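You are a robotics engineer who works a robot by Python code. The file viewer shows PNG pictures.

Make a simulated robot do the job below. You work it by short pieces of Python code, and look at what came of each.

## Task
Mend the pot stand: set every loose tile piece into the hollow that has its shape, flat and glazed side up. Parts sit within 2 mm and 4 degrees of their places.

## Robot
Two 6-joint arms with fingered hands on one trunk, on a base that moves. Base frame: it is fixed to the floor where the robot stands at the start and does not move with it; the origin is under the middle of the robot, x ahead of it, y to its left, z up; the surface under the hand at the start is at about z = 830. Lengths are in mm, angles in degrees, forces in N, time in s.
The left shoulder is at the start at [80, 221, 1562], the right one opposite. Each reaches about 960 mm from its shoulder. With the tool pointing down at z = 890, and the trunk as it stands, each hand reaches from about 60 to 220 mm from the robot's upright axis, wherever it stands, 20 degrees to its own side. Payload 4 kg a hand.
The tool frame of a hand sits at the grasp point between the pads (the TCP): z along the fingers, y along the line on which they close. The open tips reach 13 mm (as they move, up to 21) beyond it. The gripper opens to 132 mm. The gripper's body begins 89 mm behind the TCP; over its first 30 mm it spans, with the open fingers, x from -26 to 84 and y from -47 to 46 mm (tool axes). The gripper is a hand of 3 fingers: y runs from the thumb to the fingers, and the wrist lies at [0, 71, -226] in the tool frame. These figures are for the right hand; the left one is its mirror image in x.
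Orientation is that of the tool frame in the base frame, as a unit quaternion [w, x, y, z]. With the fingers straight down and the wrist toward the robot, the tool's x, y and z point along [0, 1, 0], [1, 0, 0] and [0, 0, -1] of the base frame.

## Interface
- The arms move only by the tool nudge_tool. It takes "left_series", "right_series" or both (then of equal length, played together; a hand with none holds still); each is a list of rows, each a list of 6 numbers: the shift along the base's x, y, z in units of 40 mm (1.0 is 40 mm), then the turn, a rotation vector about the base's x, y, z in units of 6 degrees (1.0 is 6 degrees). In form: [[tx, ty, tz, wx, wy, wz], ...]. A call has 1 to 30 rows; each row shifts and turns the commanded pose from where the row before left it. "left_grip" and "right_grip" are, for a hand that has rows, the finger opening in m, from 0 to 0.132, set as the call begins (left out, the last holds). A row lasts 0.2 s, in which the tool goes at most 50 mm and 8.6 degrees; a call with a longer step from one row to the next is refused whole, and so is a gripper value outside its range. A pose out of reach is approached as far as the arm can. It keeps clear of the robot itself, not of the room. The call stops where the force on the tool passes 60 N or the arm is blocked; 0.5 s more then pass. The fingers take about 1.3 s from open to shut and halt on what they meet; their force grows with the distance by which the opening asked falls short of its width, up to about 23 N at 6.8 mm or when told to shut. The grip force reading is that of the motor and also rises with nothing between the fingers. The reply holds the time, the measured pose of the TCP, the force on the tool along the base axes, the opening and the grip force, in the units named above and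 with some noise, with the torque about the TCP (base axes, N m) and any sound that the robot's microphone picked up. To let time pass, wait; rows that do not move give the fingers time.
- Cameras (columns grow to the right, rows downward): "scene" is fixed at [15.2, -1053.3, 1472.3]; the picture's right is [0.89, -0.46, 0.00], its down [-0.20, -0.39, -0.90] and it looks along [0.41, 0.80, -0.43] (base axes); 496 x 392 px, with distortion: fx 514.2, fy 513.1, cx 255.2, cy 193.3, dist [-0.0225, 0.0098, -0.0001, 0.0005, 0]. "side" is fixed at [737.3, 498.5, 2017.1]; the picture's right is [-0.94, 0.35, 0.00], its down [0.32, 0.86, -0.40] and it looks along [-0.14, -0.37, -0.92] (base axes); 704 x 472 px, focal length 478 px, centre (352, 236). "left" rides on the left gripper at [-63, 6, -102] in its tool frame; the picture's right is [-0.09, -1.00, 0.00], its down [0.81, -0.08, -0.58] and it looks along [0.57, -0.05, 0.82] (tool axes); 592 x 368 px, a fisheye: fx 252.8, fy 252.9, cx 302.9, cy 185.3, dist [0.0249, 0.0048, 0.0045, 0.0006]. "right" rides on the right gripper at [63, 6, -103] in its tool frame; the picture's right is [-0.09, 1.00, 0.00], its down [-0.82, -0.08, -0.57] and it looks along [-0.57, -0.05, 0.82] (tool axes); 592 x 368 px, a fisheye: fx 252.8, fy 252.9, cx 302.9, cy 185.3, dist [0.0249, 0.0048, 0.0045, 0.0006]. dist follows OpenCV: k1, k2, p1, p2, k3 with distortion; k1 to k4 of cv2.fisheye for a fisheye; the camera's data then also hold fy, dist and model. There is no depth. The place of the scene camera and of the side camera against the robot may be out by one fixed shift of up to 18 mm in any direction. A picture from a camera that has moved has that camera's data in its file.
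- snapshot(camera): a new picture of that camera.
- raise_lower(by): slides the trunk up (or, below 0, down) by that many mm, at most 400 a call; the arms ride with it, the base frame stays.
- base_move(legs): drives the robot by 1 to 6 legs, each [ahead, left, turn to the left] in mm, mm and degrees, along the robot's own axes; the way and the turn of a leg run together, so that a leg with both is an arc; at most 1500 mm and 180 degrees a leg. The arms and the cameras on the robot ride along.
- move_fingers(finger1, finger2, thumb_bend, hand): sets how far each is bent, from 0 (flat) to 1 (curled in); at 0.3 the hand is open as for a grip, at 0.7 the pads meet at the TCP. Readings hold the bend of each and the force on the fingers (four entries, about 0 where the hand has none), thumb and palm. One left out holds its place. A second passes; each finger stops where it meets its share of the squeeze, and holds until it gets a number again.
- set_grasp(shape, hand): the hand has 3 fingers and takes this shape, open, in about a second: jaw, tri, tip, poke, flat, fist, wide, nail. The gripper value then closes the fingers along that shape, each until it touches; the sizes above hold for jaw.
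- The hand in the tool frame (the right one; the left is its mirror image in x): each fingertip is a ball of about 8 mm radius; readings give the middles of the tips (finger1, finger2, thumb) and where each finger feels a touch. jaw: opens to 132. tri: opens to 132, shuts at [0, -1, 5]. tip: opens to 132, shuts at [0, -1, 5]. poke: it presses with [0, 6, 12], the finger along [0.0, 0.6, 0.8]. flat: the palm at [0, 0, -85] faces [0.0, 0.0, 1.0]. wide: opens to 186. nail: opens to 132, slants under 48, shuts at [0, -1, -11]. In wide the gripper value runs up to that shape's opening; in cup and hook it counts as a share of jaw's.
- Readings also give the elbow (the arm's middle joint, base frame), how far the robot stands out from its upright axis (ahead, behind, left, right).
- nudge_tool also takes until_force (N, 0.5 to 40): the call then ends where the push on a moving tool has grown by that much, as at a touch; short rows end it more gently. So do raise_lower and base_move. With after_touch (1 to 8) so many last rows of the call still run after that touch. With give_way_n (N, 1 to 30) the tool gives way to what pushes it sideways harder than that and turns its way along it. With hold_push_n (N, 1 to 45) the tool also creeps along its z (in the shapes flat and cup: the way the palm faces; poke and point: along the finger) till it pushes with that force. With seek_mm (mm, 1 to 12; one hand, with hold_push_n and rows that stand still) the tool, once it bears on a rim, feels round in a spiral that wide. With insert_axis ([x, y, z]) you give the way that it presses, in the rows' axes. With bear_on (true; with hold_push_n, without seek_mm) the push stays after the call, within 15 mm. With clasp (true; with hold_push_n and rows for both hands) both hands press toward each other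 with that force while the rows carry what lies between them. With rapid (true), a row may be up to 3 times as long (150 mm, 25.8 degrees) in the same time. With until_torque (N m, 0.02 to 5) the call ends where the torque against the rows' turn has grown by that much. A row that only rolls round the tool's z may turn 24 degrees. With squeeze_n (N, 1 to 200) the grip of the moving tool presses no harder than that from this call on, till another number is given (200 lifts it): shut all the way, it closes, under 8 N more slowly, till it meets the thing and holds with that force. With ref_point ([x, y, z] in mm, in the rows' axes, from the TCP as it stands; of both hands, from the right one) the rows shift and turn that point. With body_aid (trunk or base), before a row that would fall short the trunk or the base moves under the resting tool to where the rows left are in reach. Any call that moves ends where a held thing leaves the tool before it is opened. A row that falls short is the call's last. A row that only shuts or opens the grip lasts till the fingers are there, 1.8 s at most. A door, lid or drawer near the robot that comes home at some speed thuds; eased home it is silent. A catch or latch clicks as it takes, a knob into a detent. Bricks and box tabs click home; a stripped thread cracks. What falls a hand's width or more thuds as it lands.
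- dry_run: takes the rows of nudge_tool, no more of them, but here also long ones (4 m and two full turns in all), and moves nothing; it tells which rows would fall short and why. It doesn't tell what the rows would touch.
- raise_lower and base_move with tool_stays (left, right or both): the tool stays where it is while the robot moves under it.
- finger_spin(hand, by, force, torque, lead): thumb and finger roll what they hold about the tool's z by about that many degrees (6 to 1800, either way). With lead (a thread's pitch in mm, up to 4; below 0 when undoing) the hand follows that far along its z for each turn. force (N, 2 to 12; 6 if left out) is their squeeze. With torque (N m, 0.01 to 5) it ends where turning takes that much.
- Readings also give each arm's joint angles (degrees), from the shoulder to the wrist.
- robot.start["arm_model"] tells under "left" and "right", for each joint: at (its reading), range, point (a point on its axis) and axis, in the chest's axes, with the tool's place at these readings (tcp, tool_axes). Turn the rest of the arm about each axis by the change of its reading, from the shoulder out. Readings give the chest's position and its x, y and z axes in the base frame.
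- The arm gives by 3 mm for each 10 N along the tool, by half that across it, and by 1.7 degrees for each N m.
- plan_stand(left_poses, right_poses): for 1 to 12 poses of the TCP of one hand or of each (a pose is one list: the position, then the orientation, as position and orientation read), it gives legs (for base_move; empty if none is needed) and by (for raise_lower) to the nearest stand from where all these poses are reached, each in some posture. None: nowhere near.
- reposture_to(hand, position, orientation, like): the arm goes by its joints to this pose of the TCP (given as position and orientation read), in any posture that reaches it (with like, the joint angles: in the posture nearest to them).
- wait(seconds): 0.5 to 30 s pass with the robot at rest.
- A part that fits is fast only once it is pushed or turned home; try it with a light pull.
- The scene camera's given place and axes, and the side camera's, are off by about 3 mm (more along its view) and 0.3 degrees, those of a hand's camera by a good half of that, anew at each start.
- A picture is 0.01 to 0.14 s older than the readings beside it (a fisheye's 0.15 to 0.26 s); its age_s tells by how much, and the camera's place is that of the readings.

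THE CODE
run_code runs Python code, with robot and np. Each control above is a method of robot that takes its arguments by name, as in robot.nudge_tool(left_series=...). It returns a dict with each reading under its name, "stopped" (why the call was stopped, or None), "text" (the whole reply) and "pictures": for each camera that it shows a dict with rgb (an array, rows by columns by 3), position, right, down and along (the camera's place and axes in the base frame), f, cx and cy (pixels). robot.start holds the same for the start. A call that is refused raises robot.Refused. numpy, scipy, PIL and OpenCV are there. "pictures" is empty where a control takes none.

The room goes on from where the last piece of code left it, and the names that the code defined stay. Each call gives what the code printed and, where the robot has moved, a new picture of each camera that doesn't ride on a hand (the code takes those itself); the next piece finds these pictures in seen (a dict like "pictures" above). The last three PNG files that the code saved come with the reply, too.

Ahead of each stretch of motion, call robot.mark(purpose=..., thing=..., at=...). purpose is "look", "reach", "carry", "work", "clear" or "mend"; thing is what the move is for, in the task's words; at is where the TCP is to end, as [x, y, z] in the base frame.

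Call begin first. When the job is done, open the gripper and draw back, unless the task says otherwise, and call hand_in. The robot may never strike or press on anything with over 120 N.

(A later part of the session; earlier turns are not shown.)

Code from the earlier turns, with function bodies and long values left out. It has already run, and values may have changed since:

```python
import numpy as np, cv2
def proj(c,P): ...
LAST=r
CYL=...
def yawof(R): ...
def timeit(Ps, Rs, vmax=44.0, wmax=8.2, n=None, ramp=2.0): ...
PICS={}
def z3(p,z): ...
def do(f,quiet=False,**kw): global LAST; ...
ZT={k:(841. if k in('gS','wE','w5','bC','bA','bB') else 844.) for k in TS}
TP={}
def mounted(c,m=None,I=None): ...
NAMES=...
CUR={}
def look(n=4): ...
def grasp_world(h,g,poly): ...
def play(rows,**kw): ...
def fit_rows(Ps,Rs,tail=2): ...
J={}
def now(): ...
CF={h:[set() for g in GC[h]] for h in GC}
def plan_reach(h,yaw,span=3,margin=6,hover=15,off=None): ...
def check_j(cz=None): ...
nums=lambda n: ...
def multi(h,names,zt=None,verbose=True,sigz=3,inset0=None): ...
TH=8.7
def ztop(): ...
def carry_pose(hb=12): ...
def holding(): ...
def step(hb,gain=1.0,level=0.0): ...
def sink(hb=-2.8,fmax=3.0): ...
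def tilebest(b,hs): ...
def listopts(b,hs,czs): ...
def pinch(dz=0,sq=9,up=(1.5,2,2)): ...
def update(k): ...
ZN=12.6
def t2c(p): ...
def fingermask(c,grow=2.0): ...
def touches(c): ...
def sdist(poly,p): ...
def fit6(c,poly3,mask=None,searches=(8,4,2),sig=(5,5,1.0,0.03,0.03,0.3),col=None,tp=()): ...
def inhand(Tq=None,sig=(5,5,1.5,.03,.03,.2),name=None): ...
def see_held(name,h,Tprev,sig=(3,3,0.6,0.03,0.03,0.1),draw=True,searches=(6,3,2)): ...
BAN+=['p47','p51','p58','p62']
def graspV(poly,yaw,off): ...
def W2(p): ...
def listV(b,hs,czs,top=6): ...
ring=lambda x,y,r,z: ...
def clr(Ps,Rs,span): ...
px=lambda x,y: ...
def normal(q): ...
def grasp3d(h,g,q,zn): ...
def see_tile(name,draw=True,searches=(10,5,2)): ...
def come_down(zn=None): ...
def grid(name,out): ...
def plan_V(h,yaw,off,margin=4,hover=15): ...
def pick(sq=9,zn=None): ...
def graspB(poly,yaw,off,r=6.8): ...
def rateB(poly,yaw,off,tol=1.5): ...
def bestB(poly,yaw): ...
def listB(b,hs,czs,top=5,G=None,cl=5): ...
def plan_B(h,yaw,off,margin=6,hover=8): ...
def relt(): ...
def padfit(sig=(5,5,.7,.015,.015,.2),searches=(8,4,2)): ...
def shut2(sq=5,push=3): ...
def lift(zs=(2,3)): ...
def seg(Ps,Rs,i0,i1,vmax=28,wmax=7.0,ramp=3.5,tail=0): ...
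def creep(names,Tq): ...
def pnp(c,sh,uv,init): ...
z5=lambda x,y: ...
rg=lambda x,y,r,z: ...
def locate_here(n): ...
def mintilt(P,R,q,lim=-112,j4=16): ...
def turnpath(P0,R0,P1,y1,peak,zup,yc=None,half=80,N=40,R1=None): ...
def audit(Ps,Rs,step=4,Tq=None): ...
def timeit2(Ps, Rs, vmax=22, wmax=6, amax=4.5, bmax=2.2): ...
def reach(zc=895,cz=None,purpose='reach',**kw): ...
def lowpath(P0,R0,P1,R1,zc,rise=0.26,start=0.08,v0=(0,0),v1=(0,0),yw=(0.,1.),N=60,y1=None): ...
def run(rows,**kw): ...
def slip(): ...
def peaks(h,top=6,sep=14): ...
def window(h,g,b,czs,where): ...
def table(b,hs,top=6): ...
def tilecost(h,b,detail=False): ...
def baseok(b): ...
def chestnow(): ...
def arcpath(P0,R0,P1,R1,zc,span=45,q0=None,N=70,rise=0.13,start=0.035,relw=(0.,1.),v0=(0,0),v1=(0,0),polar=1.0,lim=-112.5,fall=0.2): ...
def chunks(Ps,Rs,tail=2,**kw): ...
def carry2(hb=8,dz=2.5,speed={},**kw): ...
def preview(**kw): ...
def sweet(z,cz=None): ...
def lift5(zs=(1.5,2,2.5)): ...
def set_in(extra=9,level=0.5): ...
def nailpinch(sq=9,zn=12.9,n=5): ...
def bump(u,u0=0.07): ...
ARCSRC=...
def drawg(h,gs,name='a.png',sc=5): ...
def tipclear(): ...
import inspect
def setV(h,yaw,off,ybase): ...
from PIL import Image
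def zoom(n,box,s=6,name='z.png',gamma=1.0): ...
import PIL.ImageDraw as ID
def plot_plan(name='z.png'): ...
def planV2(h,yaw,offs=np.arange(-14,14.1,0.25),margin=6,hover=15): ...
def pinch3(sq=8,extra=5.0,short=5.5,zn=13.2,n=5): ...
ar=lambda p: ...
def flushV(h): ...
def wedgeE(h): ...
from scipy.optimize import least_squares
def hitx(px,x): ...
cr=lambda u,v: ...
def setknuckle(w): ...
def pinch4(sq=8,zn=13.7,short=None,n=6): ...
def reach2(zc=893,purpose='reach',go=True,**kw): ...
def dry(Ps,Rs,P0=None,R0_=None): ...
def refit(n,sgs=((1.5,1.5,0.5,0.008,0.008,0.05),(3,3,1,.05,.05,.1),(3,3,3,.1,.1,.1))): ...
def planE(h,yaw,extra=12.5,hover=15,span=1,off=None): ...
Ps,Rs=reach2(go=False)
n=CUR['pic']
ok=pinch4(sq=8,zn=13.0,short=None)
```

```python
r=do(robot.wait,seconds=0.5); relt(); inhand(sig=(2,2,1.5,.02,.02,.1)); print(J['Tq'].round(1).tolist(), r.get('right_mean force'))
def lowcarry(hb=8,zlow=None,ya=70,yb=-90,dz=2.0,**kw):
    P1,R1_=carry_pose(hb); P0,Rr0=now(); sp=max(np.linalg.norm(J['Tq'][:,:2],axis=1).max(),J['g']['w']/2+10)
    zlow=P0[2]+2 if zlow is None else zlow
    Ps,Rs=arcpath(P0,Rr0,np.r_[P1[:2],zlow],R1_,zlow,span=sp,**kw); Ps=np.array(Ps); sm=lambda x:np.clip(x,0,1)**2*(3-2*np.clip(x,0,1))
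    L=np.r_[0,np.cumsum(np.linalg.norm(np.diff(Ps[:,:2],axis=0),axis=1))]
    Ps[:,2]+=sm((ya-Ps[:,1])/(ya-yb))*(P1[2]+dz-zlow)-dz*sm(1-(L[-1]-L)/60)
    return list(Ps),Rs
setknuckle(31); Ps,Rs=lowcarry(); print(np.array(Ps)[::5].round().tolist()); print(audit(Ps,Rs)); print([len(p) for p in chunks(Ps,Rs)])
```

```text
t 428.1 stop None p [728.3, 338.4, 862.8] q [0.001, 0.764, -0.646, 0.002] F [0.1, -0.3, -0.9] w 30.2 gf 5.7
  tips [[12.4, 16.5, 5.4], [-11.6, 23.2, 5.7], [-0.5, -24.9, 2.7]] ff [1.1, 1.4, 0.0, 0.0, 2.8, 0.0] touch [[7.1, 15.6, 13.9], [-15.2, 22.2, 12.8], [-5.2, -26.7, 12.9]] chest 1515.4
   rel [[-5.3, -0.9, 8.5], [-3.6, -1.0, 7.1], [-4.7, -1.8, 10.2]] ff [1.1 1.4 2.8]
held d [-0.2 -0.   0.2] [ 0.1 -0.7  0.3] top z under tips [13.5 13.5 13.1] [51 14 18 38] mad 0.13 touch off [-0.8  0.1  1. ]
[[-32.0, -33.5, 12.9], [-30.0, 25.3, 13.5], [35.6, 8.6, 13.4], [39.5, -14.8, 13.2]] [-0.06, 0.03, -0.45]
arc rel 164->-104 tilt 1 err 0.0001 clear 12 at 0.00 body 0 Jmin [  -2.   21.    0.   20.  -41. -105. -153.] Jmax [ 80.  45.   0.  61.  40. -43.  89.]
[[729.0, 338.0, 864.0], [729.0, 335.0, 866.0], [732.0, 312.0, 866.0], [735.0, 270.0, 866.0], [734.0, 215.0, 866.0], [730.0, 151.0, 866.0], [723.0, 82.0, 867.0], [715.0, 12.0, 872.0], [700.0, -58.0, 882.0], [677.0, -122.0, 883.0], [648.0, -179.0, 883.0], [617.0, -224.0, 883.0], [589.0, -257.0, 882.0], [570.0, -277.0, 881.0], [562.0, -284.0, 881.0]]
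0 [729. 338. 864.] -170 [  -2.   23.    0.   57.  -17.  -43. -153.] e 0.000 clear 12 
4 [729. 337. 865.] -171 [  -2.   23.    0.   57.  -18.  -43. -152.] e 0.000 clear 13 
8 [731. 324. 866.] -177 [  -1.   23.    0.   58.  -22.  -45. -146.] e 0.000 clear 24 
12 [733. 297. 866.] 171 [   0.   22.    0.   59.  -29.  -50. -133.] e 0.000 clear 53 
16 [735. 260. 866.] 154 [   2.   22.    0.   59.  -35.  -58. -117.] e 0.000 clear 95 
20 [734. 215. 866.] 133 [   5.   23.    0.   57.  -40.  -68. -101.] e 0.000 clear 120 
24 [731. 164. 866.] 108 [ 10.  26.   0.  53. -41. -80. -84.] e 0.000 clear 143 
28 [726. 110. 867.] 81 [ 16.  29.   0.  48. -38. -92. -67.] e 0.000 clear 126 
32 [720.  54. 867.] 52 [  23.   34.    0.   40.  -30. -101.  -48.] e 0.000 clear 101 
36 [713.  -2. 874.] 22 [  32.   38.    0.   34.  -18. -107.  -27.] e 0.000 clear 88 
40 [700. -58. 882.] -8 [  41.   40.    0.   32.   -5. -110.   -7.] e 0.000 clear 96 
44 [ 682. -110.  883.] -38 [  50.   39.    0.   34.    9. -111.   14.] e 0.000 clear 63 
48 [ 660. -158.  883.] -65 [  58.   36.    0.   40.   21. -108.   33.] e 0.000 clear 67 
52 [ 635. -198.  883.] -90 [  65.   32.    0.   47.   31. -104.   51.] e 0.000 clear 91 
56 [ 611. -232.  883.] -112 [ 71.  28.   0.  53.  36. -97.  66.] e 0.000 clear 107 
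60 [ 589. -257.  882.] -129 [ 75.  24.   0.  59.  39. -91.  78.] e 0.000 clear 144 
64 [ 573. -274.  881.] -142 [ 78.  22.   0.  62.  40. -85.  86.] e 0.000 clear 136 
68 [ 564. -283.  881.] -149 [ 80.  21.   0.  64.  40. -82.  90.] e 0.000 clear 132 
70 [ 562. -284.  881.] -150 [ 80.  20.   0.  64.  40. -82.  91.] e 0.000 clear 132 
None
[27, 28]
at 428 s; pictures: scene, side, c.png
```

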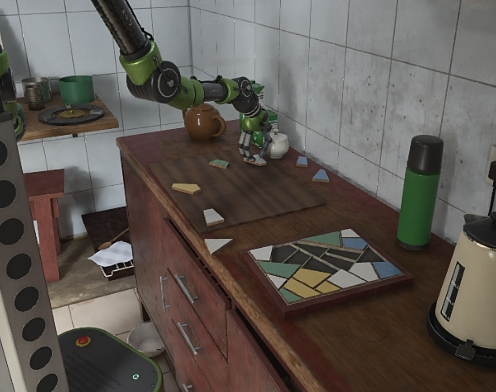

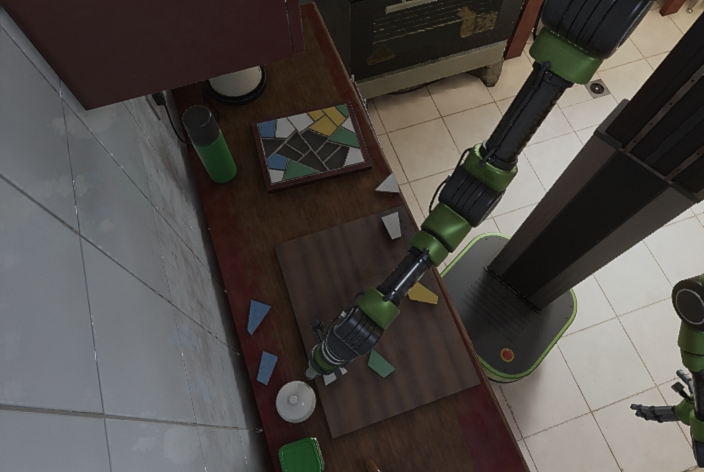

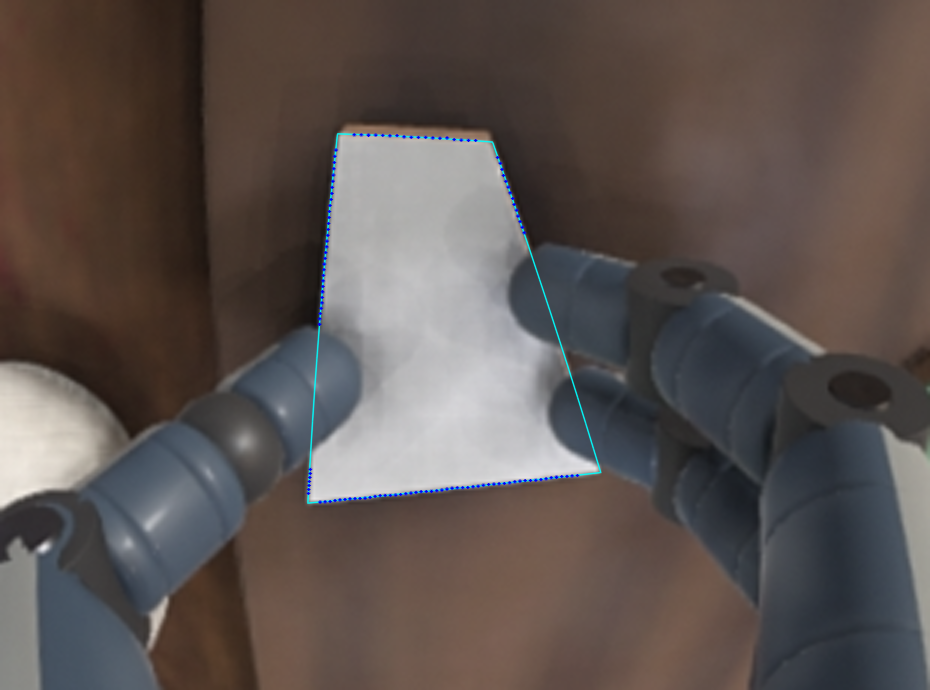

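```python
def go_parts(Ps,Rs,**speed):
    parts=chunks(Ps,Rs,**speed); f0=np.array(LAST['right_finger forces'])[[0,1,4]]
    for i,p in enumerate(parts):
        run(p); f=np.array(LAST['right_finger forces'])[[0,1,4]]
        if i<len(parts)-1 and (f.sum()<0.7*f0.sum() or f.min()<0.6): J['rest']=parts[i+1:]; print('grip weakened',f0,f); relt(); return False
    relt(); J['s']=see_held(look(),J['h'],J['Tq'],sig=(1.5,1.5,0.3,0.015,0.015,0.05)); J['Tq']=J['s']['Tq']; return True
J['usetouch']=False
go_parts(Ps,Rs)
```

```text
t 434.6 stop None p [709.2, -16.7, 875.4] q [0.006, 0.615, 0.789, 0.004] F [-0.4, -0.9, -1.3] w 30.3 gf 5.7
  tips [[12.4, 16.5, 5.4], [-11.6, 23.2, 5.7], [-0.6, -24.0, 3.2]] ff [1.2, 1.1, 0.0, 0.0, 2.1, 0.0] touch [[7.5, 15.8, 14.1], [-15.6, 22.0, 13.6], [-4.8, -26.2, 13.0]] chest 1514.8
t 440.3 stop None p [560.4, -284.8, 879.8] q [0.004, 0.868, -0.496, -0.002] F [0.0, 0.7, 0.1] w 30.3 gf 5.2
  tips [[12.4, 16.5, 5.4], [-11.6, 23.2, 5.7], [-0.6, -24.0, 3.2]] ff [0.9, 1.0, 0.0, 0.0, 2.1, 0.0] touch [[7.1, 15.6, 14.2], [-15.8, 22.1, 13.4], [-4.7, -25.3, 13.3]] chest 1514.1
   rel [[-5.3, -0.9, 8.8], [-4.2, -1.1, 7.7], [-4.1, -1.3, 10.1]] ff [0.9 1.  2.1]
p179 in hand d [-0.79  0.31  0.15] [-0.2 -0.2 -0.2] [51 13 18 33] mad 0.16 ztool 13.4 | cam [0.1 0.8 0.1] 517 455 mad 0.25
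   need [ 2.7  -0.71] dyaw -0.50 tilt [ 0.4 -0.4] hb [8.7 8.8 8.2 8.1] gaps [-0.8 -0.2  3.1  3.6] tcp [ 560.6 -284.   881.2] ff [0.9 1.  2.1]
at 440 s; pictures: scene, side, a.png
```

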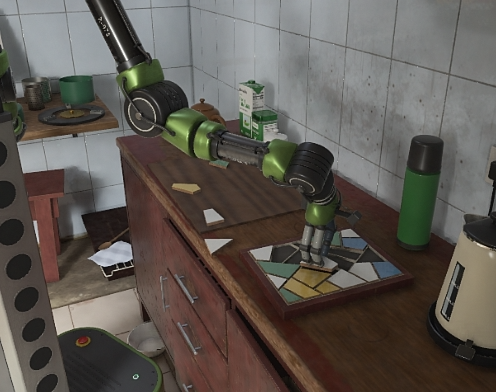

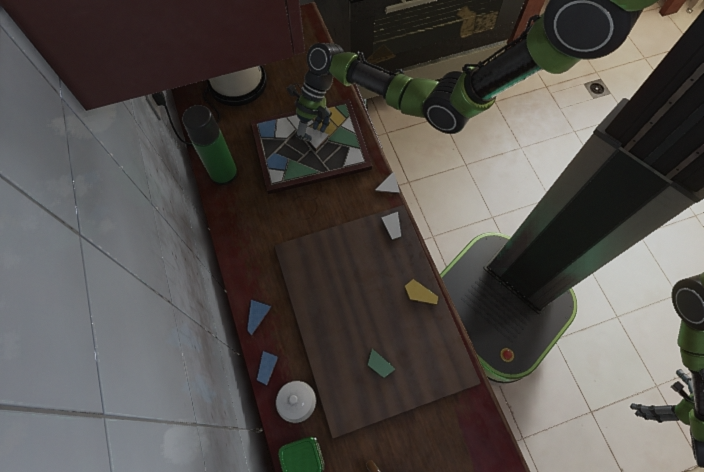

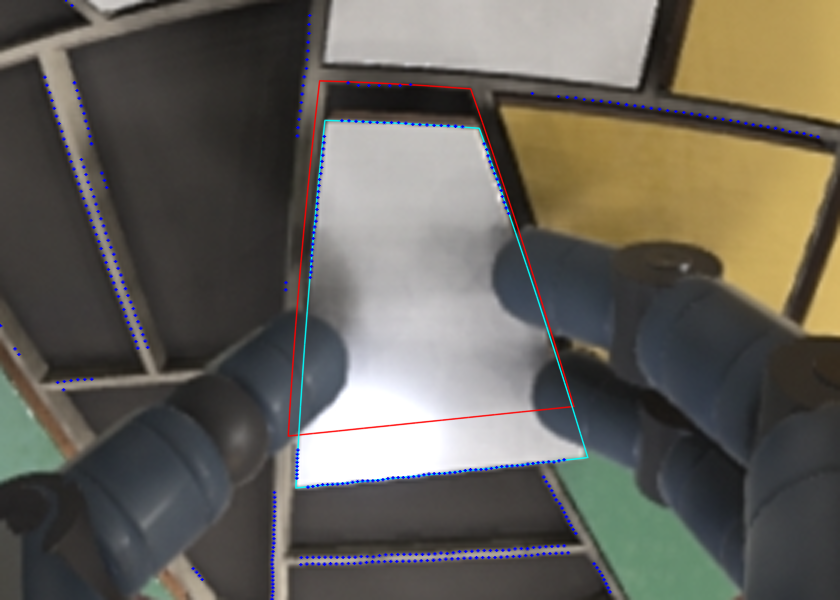

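```python
d=set_in(extra=10,level=0.5)
```

```text
p180 in hand d [-0.04 -0.09  0.06] [ 0.  -0.   0.2] [52 13 18 32] mad 0.18 ztool 13.5 | cam [1.1 0.2 0.5] 475 425 mad 0.25
   need [-0.13 -0.43] dyaw 0.67 tilt [ 0.1 -0.3] hb [2.2 2.2 1.8 1.8] gaps [0.9 1.5 1.6 0.9] tcp [ 563.2 -284.3  874.8] ff [1.1 1.  2.1]
   cmd [ 2.58 -0.62 -6.4  -0.19 -0.2  -0.5 ] got [ 2.59 -0.3  -6.41]
p181 in hand d [-0.14 -0.14  0.15] [-0.1 -0.8 -0.2] [50 13 18 31] mad 0.19 ztool 13.6 | cam [-0.5 -0.3  0.4] 495 423 mad 0.23
   need [-0.24 -0.75] dyaw 0.50 tilt [ 0.6 -1. ] hb [-1.5 -1.4 -2.8 -2.9] gaps [0.8 1.9 1.9 0.8] tcp [ 563.3 -284.2  870.8] ff [1.2 1.4 2.1]
   sunk got [ 0.13  0.06 -3.99]
t 445.0 stop None p [563.8, -283.7, 878.1] q [0.003, 0.864, -0.504, 0.0] F [-0.5, 0.4, 0.3] w 40.8 gf 0.0
  tips [[12.0, 27.6, 4.8], [-12.0, 27.8, 4.6], [0.2, -29.2, 4.3]] ff [0.1, 0.0, 0.0, 0.1, 0.1, 0.0] touch None chest 1514.1
p182 H19 free: d [0.25 1.03 0.36] [-0.3 -0.4 -0.2] res 0.12 | flat: d [0.23 1.13] yaw -0.1 res 0.14 [52 50 18 47] | ribs 365 453 mad 0.24
at 445 s; pictures: scene, side, a.png, b.png
```

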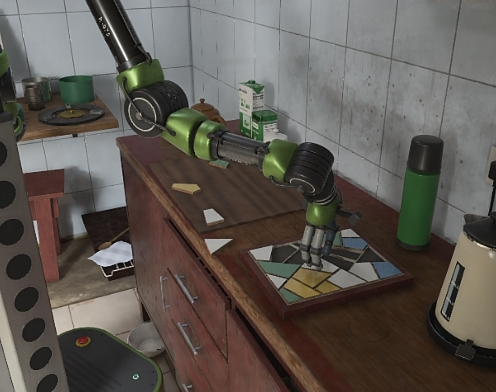

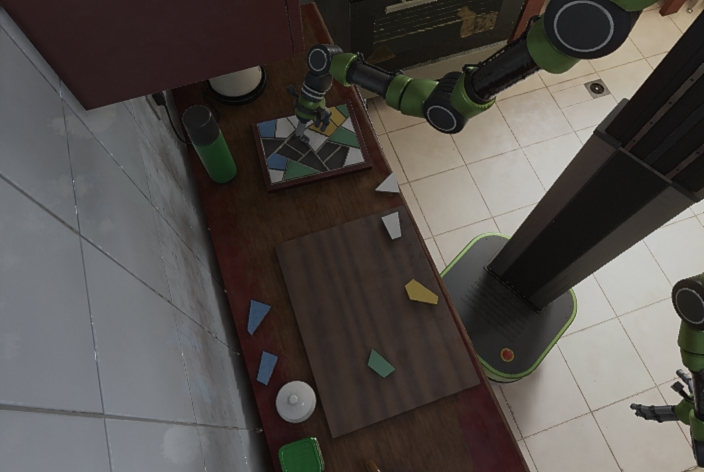

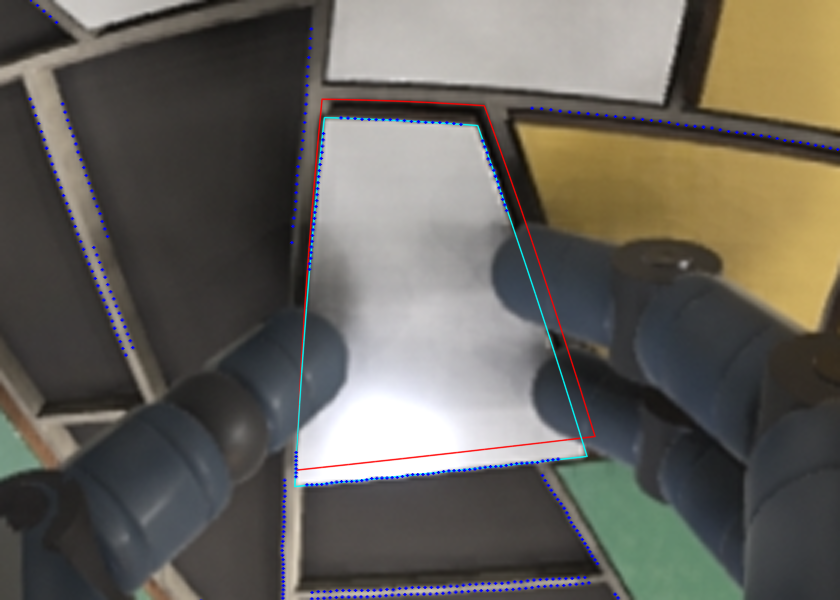

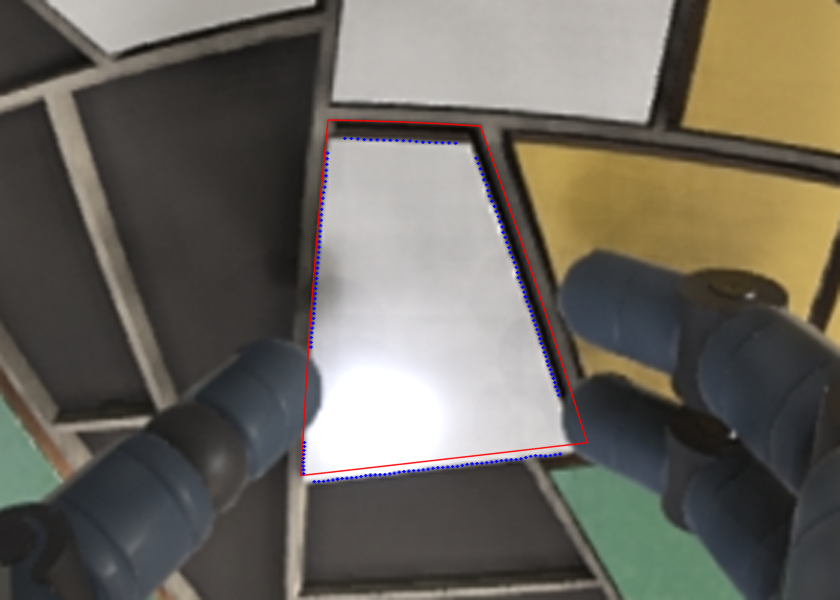

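```python
for n in ('p169','p172','p179','p182'):
    if n not in BAN: BAN.append(n)
print([ (n,np.round(PICS[n]['position']).tolist()) for n in PICS if n.startswith('p') and n[1:].isdigit() and 172<=nums(n)<=178])
def onz(c,px,z,x0=(850,250)):
    r=least_squares(lambda p:proj(c,np.array([p[0],p[1],z]))-np.array(px,float),x0); return r.x.round(1)
for n in ('p173',):
    c=mounted(PICS[n])
    q,x,M,res=fit6(c,z3(TP['bA'],ZT['bA']+2.6),None,searches=(10,5,2),sig=(8,8,1.0,.004,.004,.2)); print('bA',x[:3].round(1),np.degrees(x[3:]).round(1),np.bincount(M[:,0].astype(int)),q.round(1).tolist())
    zc=q[:,2].mean()-TH
    print('wall',[onz(c,(u/2,v/2),zc,(900,300)).tolist() for u,v in ((107,60),(122,150),(145,250),(176,340))])
    print('mat edge',[onz(c,(u/2,v/2),847.6-TH,(790,300)).tolist() for u,v in ((461,10),(458,150),(460,280),(487,545))])
zoom('p173',(0,0,200,200),5,gamma=0.8)
```

```text
[('p172', [570.0, -369.0, 981.0]), ('p173', [736.0, 277.0, 981.0]), ('p174', [734.0, 274.0, 961.0]), ('p175', [734.0, 275.0, 961.0]), ('p176', [734.0, 276.0, 962.0]), ('p177', [734.0, 275.0, 966.0]), ('p178', [734.0, 275.0, 966.0])]
bA [-2.9 -0.5 -0.6] [ 0.   0.  -0.2] [20 62 26 59] [[902.4, 307.0, 840.7], [884.4, 324.7, 840.7], [841.4, 272.8, 840.7], [870.3, 247.3, 840.7]]
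wall [[916.4, 260.8], [917.4, 295.5], [919.4, 337.5], [919.6, 381.3]]
mat edge [[774.3, 265.6], [775.2, 305.1], [776.4, 346.5], [778.0, 487.4]]
at 445 s; pictures: z.png
```

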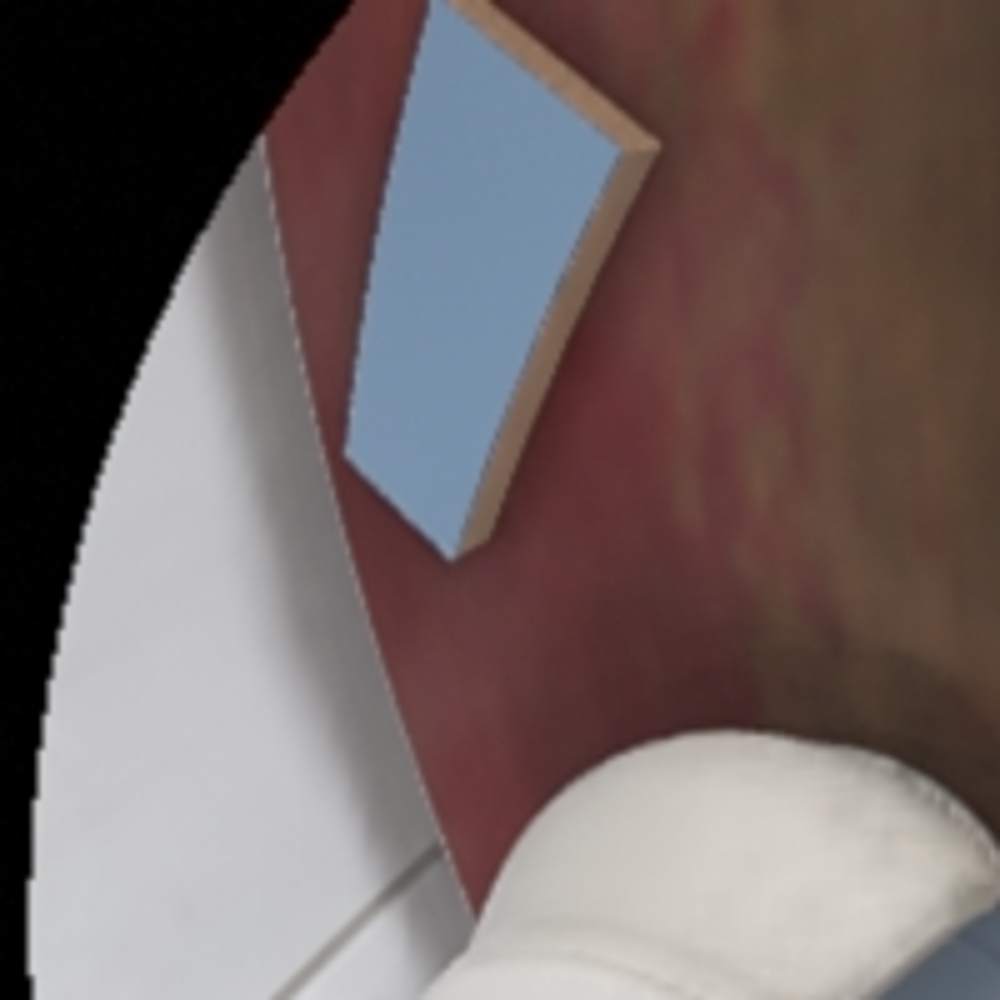

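```python
print([k for k in PICS if not (k.startswith('p') and k[1:].isdigit())]); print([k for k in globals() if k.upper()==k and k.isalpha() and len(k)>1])
zoom('p173',(0,140,130,330),6,gamma=0.9)
```

```text
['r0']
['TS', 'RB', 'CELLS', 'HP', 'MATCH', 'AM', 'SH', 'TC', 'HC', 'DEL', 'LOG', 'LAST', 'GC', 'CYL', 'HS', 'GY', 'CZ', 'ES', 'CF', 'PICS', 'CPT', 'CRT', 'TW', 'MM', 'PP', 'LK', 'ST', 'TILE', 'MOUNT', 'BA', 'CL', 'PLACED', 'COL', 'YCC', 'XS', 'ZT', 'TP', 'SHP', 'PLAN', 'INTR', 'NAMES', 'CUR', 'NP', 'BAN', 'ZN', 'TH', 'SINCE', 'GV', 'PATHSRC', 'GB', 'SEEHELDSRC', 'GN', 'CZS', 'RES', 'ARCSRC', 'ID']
at 445 s; pictures: z.png
```

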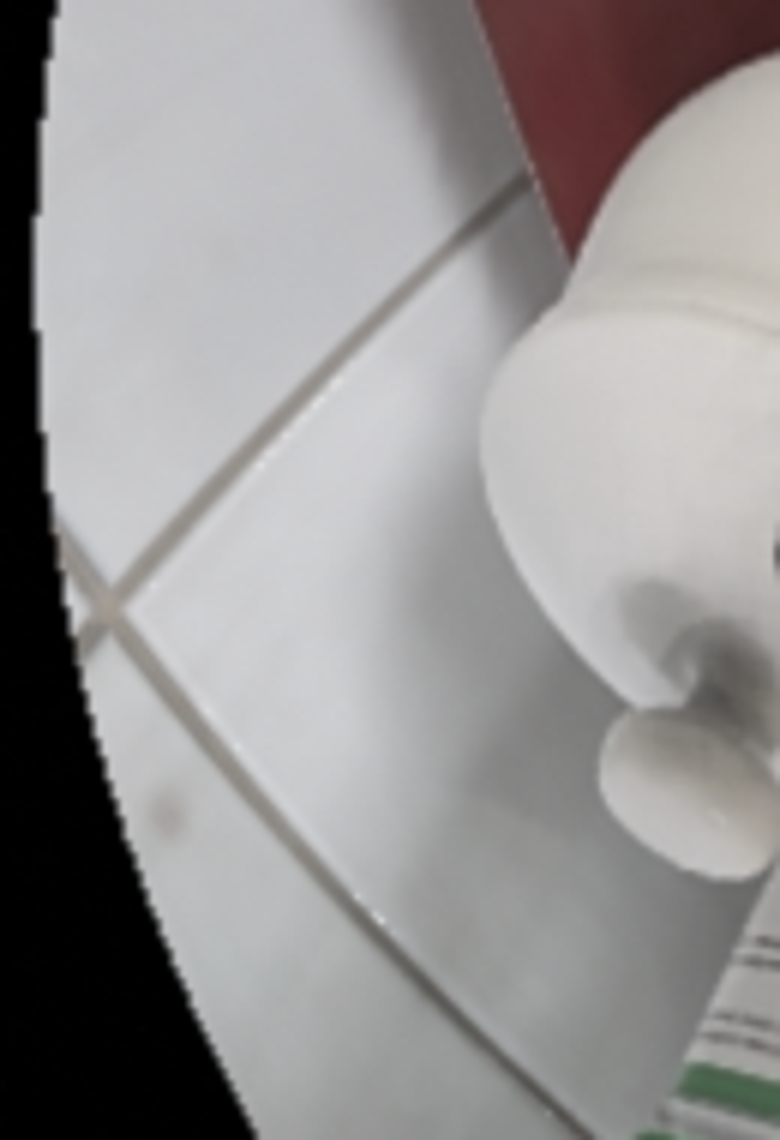

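```python
print(type(CF),list(CF) if isinstance(CF,dict) else '', {k:type(v) for k,v in seen.items()})
c=mounted(PICS['p173'])
def onx(c,px,x,x0=(380,930)):
    r=least_squares(lambda p:proj(c,np.array([x,p[0],p[1]]))-np.array(px,float),x0); return np.r_[x,r.x]
px=(110/6-0.5,140+610/6-0.5)
cands={x:onx(c,px,x) for x in (918,930,945,960,980)}; print({k:v.round().tolist() for k,v in cands.items()})
for n in PICS:
    if not (n.startswith('p') and n[1:].isdigit()): continue
    try:
        cc=mounted(PICS[n]); uv=np.array([proj(cc,v) for v in cands.values()])
    except Exception as e: continue
    if np.all(np.hypot(uv[:,0]-303,uv[:,1]-185)<285) and np.all((uv[:,1]>5)&(uv[:,1]<335)) and np.linalg.norm(uv[0]-uv[-1])>14: print(n,np.round(cc['position']),uv.round(0).tolist())
```

```text
<class 'dict'> [2, 3, 4, 5, 6, 7, 8, 9, 10, 11, 12, 14, 16, 17, 18, 19, 20] {'scene': <class 'dict'>, 'side': <class 'dict'>}
{918: [918.0, 379.0, 923.0], 930: [930.0, 386.0, 919.0], 945: [945.0, 394.0, 914.0], 960: [960.0, 403.0, 909.0], 980: [980.0, 414.0, 903.0]}
at 445 s; pictures: none, as the robot has not moved
```

```python
sd=robot.snapshot(camera='side')['pictures']['side']; acc=[np.asarray(robot.snapshot(camera='side')['pictures']['side']['rgb'],float) for _ in range(5)]
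print({k:v for k,v in sd.items() if k!='rgb'})
def pin(c,P):
    d=np.asarray(P,float)-np.array(c['position']); z=d@np.array(c['along']); return np.stack([c['cx']+c['f']*(d@np.array(c['right']))/z,c['cy']+c['f']*(d@np.array(c['down']))/z],-1)
im=np.mean(acc,0); box=(170,290,330,450); S=6
I=Image.fromarray((np.clip(im/255,0,1)**0.6*255).astype(np.uint8)).crop(box).resize(((box[2]-box[0])*S,(box[3]-box[1])*S),Image.BICUBIC); d=ID.Draw(I)
f=lambda p:((p[0]+.5-box[0])*S,(p[1]+.5-box[1])*S)
for k in ('bA','bB'): d.polygon([f(p) for p in pin(sd,z3(TP[k],838.7))],outline='cyan')
for x,v in cands.items():
    u=f(pin(sd,v)); d.ellipse([u[0]-3,u[1]-3,u[0]+3,u[1]+3],outline='red'); d.text((u[0]+4,u[1]),str(x),fill='yellow')
d.line([f(pin(sd,[918,y,830])) for y in (100,500)],fill='lime')
I.save('z.png')
```

```text
{'position': array([ 737.3,  498.5, 2017.1]), 'right': array([-0.9375,  0.3479,  0.    ]), 'down': array([ 0.3195,  0.8611, -0.3956]), 'along': array([-0.1376, -0.3708, -0.9184]), 'f': 478.2, 'cx': 352.0, 'cy': 236.0, 'age_s': 0.028}
at 445 s; pictures: z.png
```

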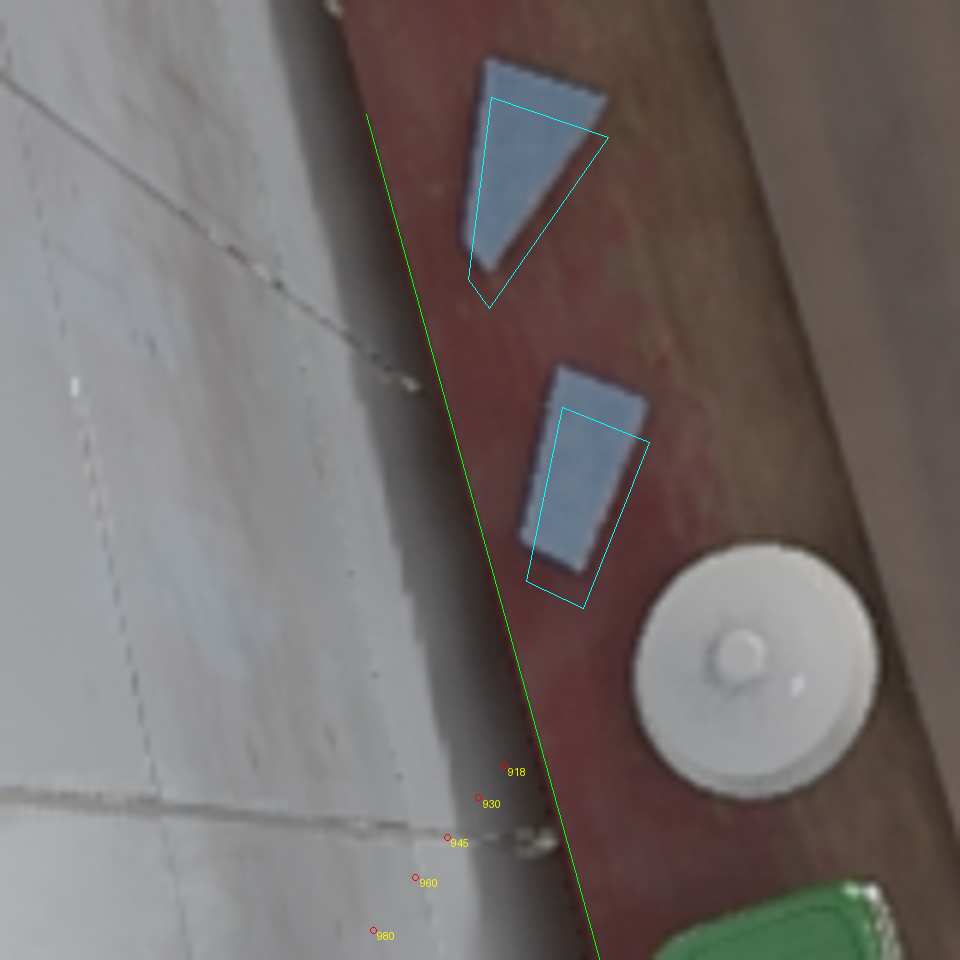

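```python
def clear_pts(C,r):
    m=952-C[...,0]-r
    for n,x,y,R,zt in CYL:
        dr=np.maximum(np.hypot(C[...,0]-x,C[...,1]-y)-R,0); dz=np.maximum(C[...,2]-zt,0); m=np.minimum(m,np.hypot(dr,dz)-r)
    return m
for h,yaw in ((3,-150),(7,-141)):
    planE(h,yaw); print(J['hover'][0].round(),yawof(J['hover'][1]))
    for cz in (1350,1370,1385,1440): print(cz); check_j(cz)
lp=robot.snapshot(camera='left')['pictures']['left']; Image.fromarray(lp['rgb']).resize((1184,736)).save('z.png'); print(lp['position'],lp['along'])
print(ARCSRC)
```

```text
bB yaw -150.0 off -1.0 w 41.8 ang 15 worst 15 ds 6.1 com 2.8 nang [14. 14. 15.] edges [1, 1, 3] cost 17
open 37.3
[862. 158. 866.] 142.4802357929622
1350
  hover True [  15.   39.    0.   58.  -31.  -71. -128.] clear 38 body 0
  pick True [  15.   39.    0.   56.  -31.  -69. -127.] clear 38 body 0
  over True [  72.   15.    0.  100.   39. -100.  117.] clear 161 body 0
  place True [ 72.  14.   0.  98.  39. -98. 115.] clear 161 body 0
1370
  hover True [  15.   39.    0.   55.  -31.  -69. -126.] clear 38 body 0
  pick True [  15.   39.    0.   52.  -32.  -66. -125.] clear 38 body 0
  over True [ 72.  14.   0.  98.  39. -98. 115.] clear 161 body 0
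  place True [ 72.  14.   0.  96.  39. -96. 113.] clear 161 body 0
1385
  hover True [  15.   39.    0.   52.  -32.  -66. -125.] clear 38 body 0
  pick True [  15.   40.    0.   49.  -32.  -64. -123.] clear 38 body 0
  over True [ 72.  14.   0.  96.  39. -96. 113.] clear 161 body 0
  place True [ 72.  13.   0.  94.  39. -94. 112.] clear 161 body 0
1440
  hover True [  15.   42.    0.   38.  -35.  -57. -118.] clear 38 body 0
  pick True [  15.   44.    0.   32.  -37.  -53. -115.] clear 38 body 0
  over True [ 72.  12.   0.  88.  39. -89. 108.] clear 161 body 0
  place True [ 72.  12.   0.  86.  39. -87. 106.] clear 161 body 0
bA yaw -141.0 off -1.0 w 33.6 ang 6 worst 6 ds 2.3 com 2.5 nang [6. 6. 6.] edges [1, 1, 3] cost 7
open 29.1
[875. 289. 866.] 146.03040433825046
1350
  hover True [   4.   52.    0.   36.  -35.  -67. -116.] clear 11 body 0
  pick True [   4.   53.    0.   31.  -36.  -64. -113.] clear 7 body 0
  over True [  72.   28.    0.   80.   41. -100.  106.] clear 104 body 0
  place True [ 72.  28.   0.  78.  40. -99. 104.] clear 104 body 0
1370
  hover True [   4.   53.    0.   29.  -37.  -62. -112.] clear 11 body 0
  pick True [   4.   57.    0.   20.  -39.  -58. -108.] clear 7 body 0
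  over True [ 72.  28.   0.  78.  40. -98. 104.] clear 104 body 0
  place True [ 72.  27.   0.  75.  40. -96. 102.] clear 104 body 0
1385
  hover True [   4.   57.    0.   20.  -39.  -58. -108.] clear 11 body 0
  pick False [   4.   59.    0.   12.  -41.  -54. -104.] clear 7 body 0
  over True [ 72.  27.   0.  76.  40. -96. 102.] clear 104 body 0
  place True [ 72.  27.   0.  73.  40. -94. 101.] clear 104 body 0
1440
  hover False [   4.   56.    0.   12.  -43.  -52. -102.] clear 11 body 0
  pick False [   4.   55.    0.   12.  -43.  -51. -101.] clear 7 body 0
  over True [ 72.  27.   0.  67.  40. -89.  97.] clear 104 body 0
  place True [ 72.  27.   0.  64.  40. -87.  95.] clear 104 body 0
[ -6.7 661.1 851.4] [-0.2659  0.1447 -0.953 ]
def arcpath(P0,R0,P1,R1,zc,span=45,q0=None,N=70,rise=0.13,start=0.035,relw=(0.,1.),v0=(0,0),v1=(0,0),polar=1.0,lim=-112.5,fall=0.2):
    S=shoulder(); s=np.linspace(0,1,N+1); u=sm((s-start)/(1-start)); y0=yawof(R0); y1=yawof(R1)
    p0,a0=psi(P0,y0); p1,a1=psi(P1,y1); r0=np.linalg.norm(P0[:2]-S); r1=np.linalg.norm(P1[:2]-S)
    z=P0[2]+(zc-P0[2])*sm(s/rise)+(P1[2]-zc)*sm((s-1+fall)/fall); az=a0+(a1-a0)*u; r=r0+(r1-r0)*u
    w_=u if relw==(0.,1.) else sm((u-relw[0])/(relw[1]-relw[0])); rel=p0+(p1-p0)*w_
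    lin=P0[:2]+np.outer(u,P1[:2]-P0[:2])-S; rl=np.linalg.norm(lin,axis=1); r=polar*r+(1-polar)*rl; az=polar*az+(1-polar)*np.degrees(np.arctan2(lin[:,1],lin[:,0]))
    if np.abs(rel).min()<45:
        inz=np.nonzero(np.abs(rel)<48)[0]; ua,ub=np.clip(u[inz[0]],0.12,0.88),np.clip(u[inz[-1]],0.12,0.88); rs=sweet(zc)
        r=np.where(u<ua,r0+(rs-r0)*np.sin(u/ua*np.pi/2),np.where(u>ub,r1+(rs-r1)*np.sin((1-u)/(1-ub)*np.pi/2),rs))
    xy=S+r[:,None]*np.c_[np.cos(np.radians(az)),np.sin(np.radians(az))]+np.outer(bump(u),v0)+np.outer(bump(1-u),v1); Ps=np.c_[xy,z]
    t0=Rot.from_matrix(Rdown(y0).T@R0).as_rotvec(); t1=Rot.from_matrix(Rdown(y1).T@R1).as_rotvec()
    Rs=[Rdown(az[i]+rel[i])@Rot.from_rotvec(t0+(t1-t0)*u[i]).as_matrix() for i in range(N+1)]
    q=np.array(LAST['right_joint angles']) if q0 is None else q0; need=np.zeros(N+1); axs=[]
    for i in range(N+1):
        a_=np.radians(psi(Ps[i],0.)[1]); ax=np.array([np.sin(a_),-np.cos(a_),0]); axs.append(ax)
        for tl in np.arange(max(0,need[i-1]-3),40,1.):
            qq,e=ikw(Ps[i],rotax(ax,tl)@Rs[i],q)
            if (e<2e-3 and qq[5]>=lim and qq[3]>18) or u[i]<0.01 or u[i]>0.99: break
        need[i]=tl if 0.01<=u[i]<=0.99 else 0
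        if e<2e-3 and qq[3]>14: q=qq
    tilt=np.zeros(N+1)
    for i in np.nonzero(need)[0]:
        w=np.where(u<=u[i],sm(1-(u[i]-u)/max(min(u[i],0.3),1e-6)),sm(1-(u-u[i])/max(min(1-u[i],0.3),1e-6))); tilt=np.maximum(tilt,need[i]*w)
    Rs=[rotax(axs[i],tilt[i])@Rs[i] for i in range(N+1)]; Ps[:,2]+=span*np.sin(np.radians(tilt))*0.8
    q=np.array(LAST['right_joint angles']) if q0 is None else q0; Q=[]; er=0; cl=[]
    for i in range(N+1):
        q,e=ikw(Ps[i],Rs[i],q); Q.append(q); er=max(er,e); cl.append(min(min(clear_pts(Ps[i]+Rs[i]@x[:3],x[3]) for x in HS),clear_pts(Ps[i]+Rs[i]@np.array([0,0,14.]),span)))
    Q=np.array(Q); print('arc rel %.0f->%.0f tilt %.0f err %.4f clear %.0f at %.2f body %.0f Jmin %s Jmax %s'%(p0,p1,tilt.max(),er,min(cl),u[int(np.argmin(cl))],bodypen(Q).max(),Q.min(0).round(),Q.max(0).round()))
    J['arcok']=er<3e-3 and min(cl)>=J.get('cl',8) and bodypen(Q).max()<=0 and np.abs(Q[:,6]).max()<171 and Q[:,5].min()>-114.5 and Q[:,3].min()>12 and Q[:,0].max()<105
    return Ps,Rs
at 445 s; pictures: z.png
```

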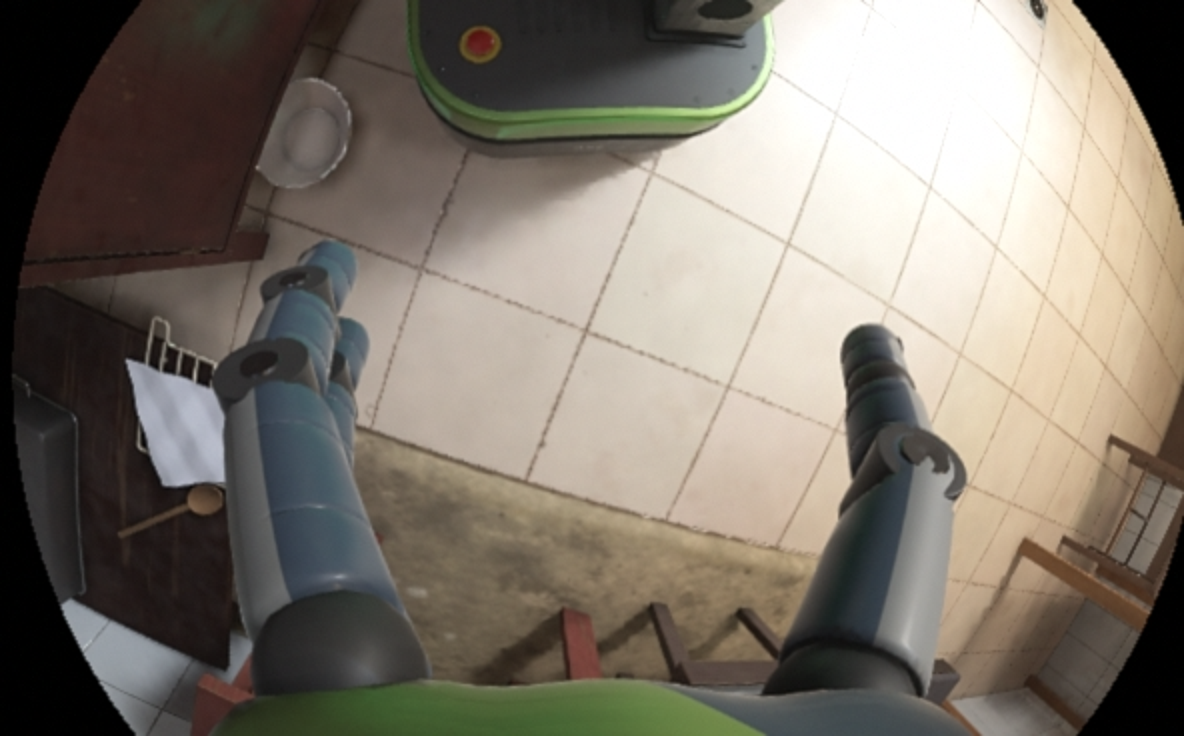

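```python
import contextlib,copy
@contextlib.contextmanager
def fake(cz=None,base=None):
    global LAST
    old=LAST; new=dict(old); cp=list(old['chest position'])
    if cz is not None: cp[2]=cz
    if base is not None:
        cp[0],cp[1]=base[0],base[1]; new['robot x, y, heading']=list(base[:3]); c_,s_=np.cos(np.radians(base[2])),np.sin(np.radians(base[2])); new['chest axes']=[[c_,s_,0],[-s_,c_,0],[0,0,1]]
    new['chest position']=cp; LAST=new
    try: yield
    finally: LAST=old
_sweet=sweet if '_sweet' not in globals() else _sweet
RMAX=[999]
def sweet(zc): return min(_sweet(zc),RMAX[0])
for h,yaw,cz,rm in ((3,-150,1440,999),(3,-150,1360,999),(3,-150,1360,590),(7,-141,1360,999),(7,-141,1360,590)):
    planE(h,yaw); RMAX[0]=rm
    with fake(cz): print(cz,rm,sweet(883)); Ps,Rs=preview(); print(np.array(Ps)[::7].round().tolist())
RMAX[0]=999
```

```text
bB yaw -150.0 off -1.0 w 41.8 ang 15 worst 15 ds 6.1 com 2.8 nang [14. 14. 15.] edges [1, 1, 3] cost 17
open 37.3
1440 999 570.8976295435351
arc rel 136->-112 tilt 24 err 0.0001 clear 38 at 0.00 body 0 Jmin [  15.   12.    0.   33.  -40. -115. -117.] Jmax [ 72.  44.   0.  88.  40. -54. 108.]
False [26, 25]
[[862.0, 158.0, 856.0], [857.0, 151.0, 879.0], [836.0, 118.0, 883.0], [802.0, 67.0, 883.0], [774.0, 8.0, 888.0], [759.0, -58.0, 896.0], [739.0, -122.0, 896.0], [711.0, -178.0, 891.0], [657.0, -206.0, 885.0], [608.0, -211.0, 882.0], [589.0, -211.0, 880.0]]
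bB yaw -150.0 off -1.0 w 41.8 ang 15 worst 15 ds 6.1 com 2.8 nang [14. 14. 15.] edges [1, 1, 3] cost 17
open 37.3
1360 999 606.5631961269571
arc rel 136->-112 tilt 36 err 0.0001 clear 31 at 0.75 body 0 Jmin [  15.   15.    0.   55.  -41. -115. -127.] Jmax [ 72.  39.   0.  99.  42. -68. 116.]
False [26, 25]
[[862.0, 158.0, 856.0], [859.0, 152.0, 879.0], [847.0, 118.0, 884.0], [828.0, 66.0, 889.0], [808.0, 3.0, 897.0], [794.0, -67.0, 903.0], [772.0, -135.0, 903.0], [742.0, -195.0, 897.0], [675.0, -217.0, 888.0], [613.0, -215.0, 882.0], [589.0, -211.0, 880.0]]
bB yaw -150.0 off -1.0 w 41.8 ang 15 worst 15 ds 6.1 com 2.8 nang [14. 14. 15.] edges [1, 1, 3] cost 17
open 37.3
1360 590 590
arc rel 136->-112 tilt 38 err 0.0001 clear 38 at 0.00 body 0 Jmin [  15.   15.    0.   55.  -41. -115. -127.] Jmax [ 72.  39.   0.  99.  42. -68. 116.]
False [26, 25]
[[862.0, 158.0, 856.0], [858.0, 151.0, 879.0], [842.0, 118.0, 884.0], [816.0, 66.0, 889.0], [792.0, 5.0, 898.0], [778.0, -62.0, 904.0], [757.0, -129.0, 904.0], [727.0, -187.0, 899.0], [667.0, -212.0, 889.0], [610.0, -213.0, 882.0], [589.0, -211.0, 880.0]]
bA yaw -141.0 off -1.0 w 33.6 ang 6 worst 6 ds 2.3 com 2.5 nang [6. 6. 6.] edges [1, 1, 3] cost 7
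open 29.1
1360 999 606.5631961269571
arc rel 129->-103 tilt 36 err 0.0001 clear 7 at 0.00 body 0 Jmin [   4.   26.    0.   27.  -41. -115. -114.] Jmax [ 71.  54.   0.  85.  41. -62. 105.]
False [25, 25]
[[875.0, 289.0, 856.0], [872.0, 279.0, 879.0], [858.0, 231.0, 884.0], [835.0, 159.0, 889.0], [814.0, 76.0, 897.0], [805.0, -13.0, 903.0], [784.0, -101.0, 903.0], [753.0, -178.0, 898.0], [705.0, -230.0, 889.0], [661.0, -255.0, 882.0], [644.0, -262.0, 880.0]]
bA yaw -141.0 off -1.0 w 33.6 ang 6 worst 6 ds 2.3 com 2.5 nang [6. 6. 6.] edges [1, 1, 3] cost 7
open 29.1
1360 590 590
arc rel 129->-103 tilt 38 err 0.0001 clear 7 at 0.00 body 0 Jmin [   4.   22.    0.   27.  -41. -115. -114.] Jmax [ 71.  54.   0.  91.  41. -62. 105.]
False [25, 25]
[[875.0, 289.0, 856.0], [871.0, 279.0, 879.0], [853.0, 230.0, 884.0], [823.0, 157.0, 890.0], [798.0, 76.0, 899.0], [789.0, -10.0, 904.0], [768.0, -96.0, 904.0], [738.0, -171.0, 900.0], [696.0, -225.0, 890.0], [658.0, -253.0, 882.0], [644.0, -262.0, 880.0]]
at 445 s; pictures: none, as the robot has not moved
```

```python
planE(3,-150,hover=18); tipclear(); check_j(1443)
def reach3(cz,zc=893,go=True,purpose='reach',**kw):
    P1,R1_=J['hover']; P0,Rr0=now(); D=round(LAST['chest position'][2]-cz)
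    Ps,Rs=arcpath(P0,Rr0,P1+[0,0,D],R1_,zc,span=J['open']/2+16,**kw); rows=fit_rows(Ps,Rs,0); print(J['arcok'],len(rows),D,np.array(Ps)[::7].round().tolist())
    if not go: return Ps,Rs
    if not J['arcok']: raise RuntimeError('arc not ok')
    robot.mark(purpose=purpose,thing=NAMES[J['k']],at=(P1-[0,0,15]).round().tolist())
    play(rows,right_grip=round(J['open']/1000,4))
    return D
_=reach3(1443,go=False,fall=0.45); print(NAMES)
```

```text
bB yaw -150.0 off -1.0 w 41.8 ang 15 worst 15 ds 6.1 com 2.8 nang [14. 14. 15.] edges [1, 1, 3] cost 17
open 37.3
tips to other tiles []
  hover True [  15.   42.    0.   38.  -35.  -57. -118.] clear 38 body 0
  pick True [  15.   44.    0.   32.  -37.  -53. -115.] clear 38 body 0
  over True [ 72.  12.   0.  88.  39. -89. 107.] clear 161 body 0
  place True [ 72.  12.   0.  85.  39. -87. 106.] clear 161 body 0
arc rel -104->136 tilt 1 err 0.0001 clear 38 at 0.36 body 0 Jmin [  15.   20.    0.   24.  -41. -108. -117.] Jmax [ 80.  45.   0.  66.  40. -56.  92.]
True 36 71 [[563.0, -284.0, 880.0], [569.0, -281.0, 891.0], [596.0, -265.0, 893.0], [635.0, -230.0, 893.0], [672.0, -175.0, 893.0], [704.0, -108.0, 893.0], [726.0, -37.0, 895.0], [759.0, 30.0, 905.0], [809.0, 91.0, 921.0], [847.0, 139.0, 934.0], [862.0, 158.0, 940.0]]
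{'wC': 'white four-sided tile piece', 'y5': 'yellow five-sided tile piece', 'bB': 'blue wedge tile piece', 'gT': 'green triangle tile piece', 'wS': 'small white tile piece', 'bl5': 'blue five-sided tile piece', 'bA': 'long blue tile piece', 'wD': 'long white tile piece', 'wE': 'white triangle tile piece', 'bC': 'blue four-sided tile piece', 'w5': 'white five-sided tile piece', 'wA': 'big white tile piece', 'yB': 'long yellow tile piece', 'gS': 'small green tile piece', 'wT': 'small white triangle tile piece', 'gB': 'big green tile piece', 'gA': 'green four-sided tile piece', 'wB': 'tapered white tile piece', 'yA': 'big yellow tile piece'}
at 445 s; pictures: none, as the robot has not moved
```

```python
D=reach3(1443,fall=0.45)
do(robot.raise_lower,by=float(-D),until_force=8); 
q,m=see_tile(look()); print(J['Tq'].round(1).tolist()); zoom(CUR['pic'],(0,0,592,368),2)
```

```text
arc rel -104->136 tilt 1 err 0.0001 clear 38 at 0.36 body 0 Jmin [  15.   20.    0.   24.  -41. -108. -117.] Jmax [ 80.  45.   0.  66.  40. -56.  92.]
True 36 71 [[563.0, -284.0, 880.0], [569.0, -281.0, 891.0], [596.0, -265.0, 893.0], [635.0, -230.0, 893.0], [672.0, -175.0, 893.0], [704.0, -108.0, 893.0], [726.0, -37.0, 895.0], [759.0, 30.0, 905.0], [809.0, 91.0, 921.0], [847.0, 139.0, 934.0], [862.0, 158.0, 940.0]]
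t 449.2 stop None p [709.1, -95.8, 892.8] q [0.004, 0.731, 0.682, 0.005] F [-0.4, 0.3, 1.0] w 37.8 gf 0.0
  tips [[11.9, 27.0, 4.1], [-12.0, 27.2, 5.1], [0.1, -27.4, 4.3]] ff [0.1, 0.0, 0.0, 0.1, 0.0, 0.0] touch None chest 1515.8
t 453.3 stop None p [862.6, 158.0, 939.2] q [-0.002, -0.442, 0.897, -0.002] F [-0.2, 0.1, 0.0] w 37.8 gf 0.1
  tips [[11.9, 27.0, 4.1], [-12.0, 27.2, 5.1], [0.1, -27.4, 4.3]] ff [0.0, 0.0, 0.0, 0.1, 0.0, 0.1] touch None chest 1515.4
t 458.1 stop None p [862.3, 158.1, 869.8] q [-0.001, -0.441, 0.898, -0.002] F [-0.2, 0.1, -0.4] w 37.8 gf 0.0
  tips [[11.9, 27.0, 4.1], [-12.0, 27.2, 5.1], [0.1, -27.4, 4.3]] ff [0.0, 0.0, 0.0, 0.0, 0.0, 0.0] touch None chest 1445.1
tile bB d [-0.2 -0.5 -1.2] rot [-0.1  0.1  0.2] [10 78 47 71] mad 0.12
[[-39.0, -8.8, 32.7], [-47.8, 4.0, 32.7], [33.3, 24.5, 32.6], [34.6, -28.5, 32.7]]
at 458 s; pictures: scene, side, a.png, z.png
```

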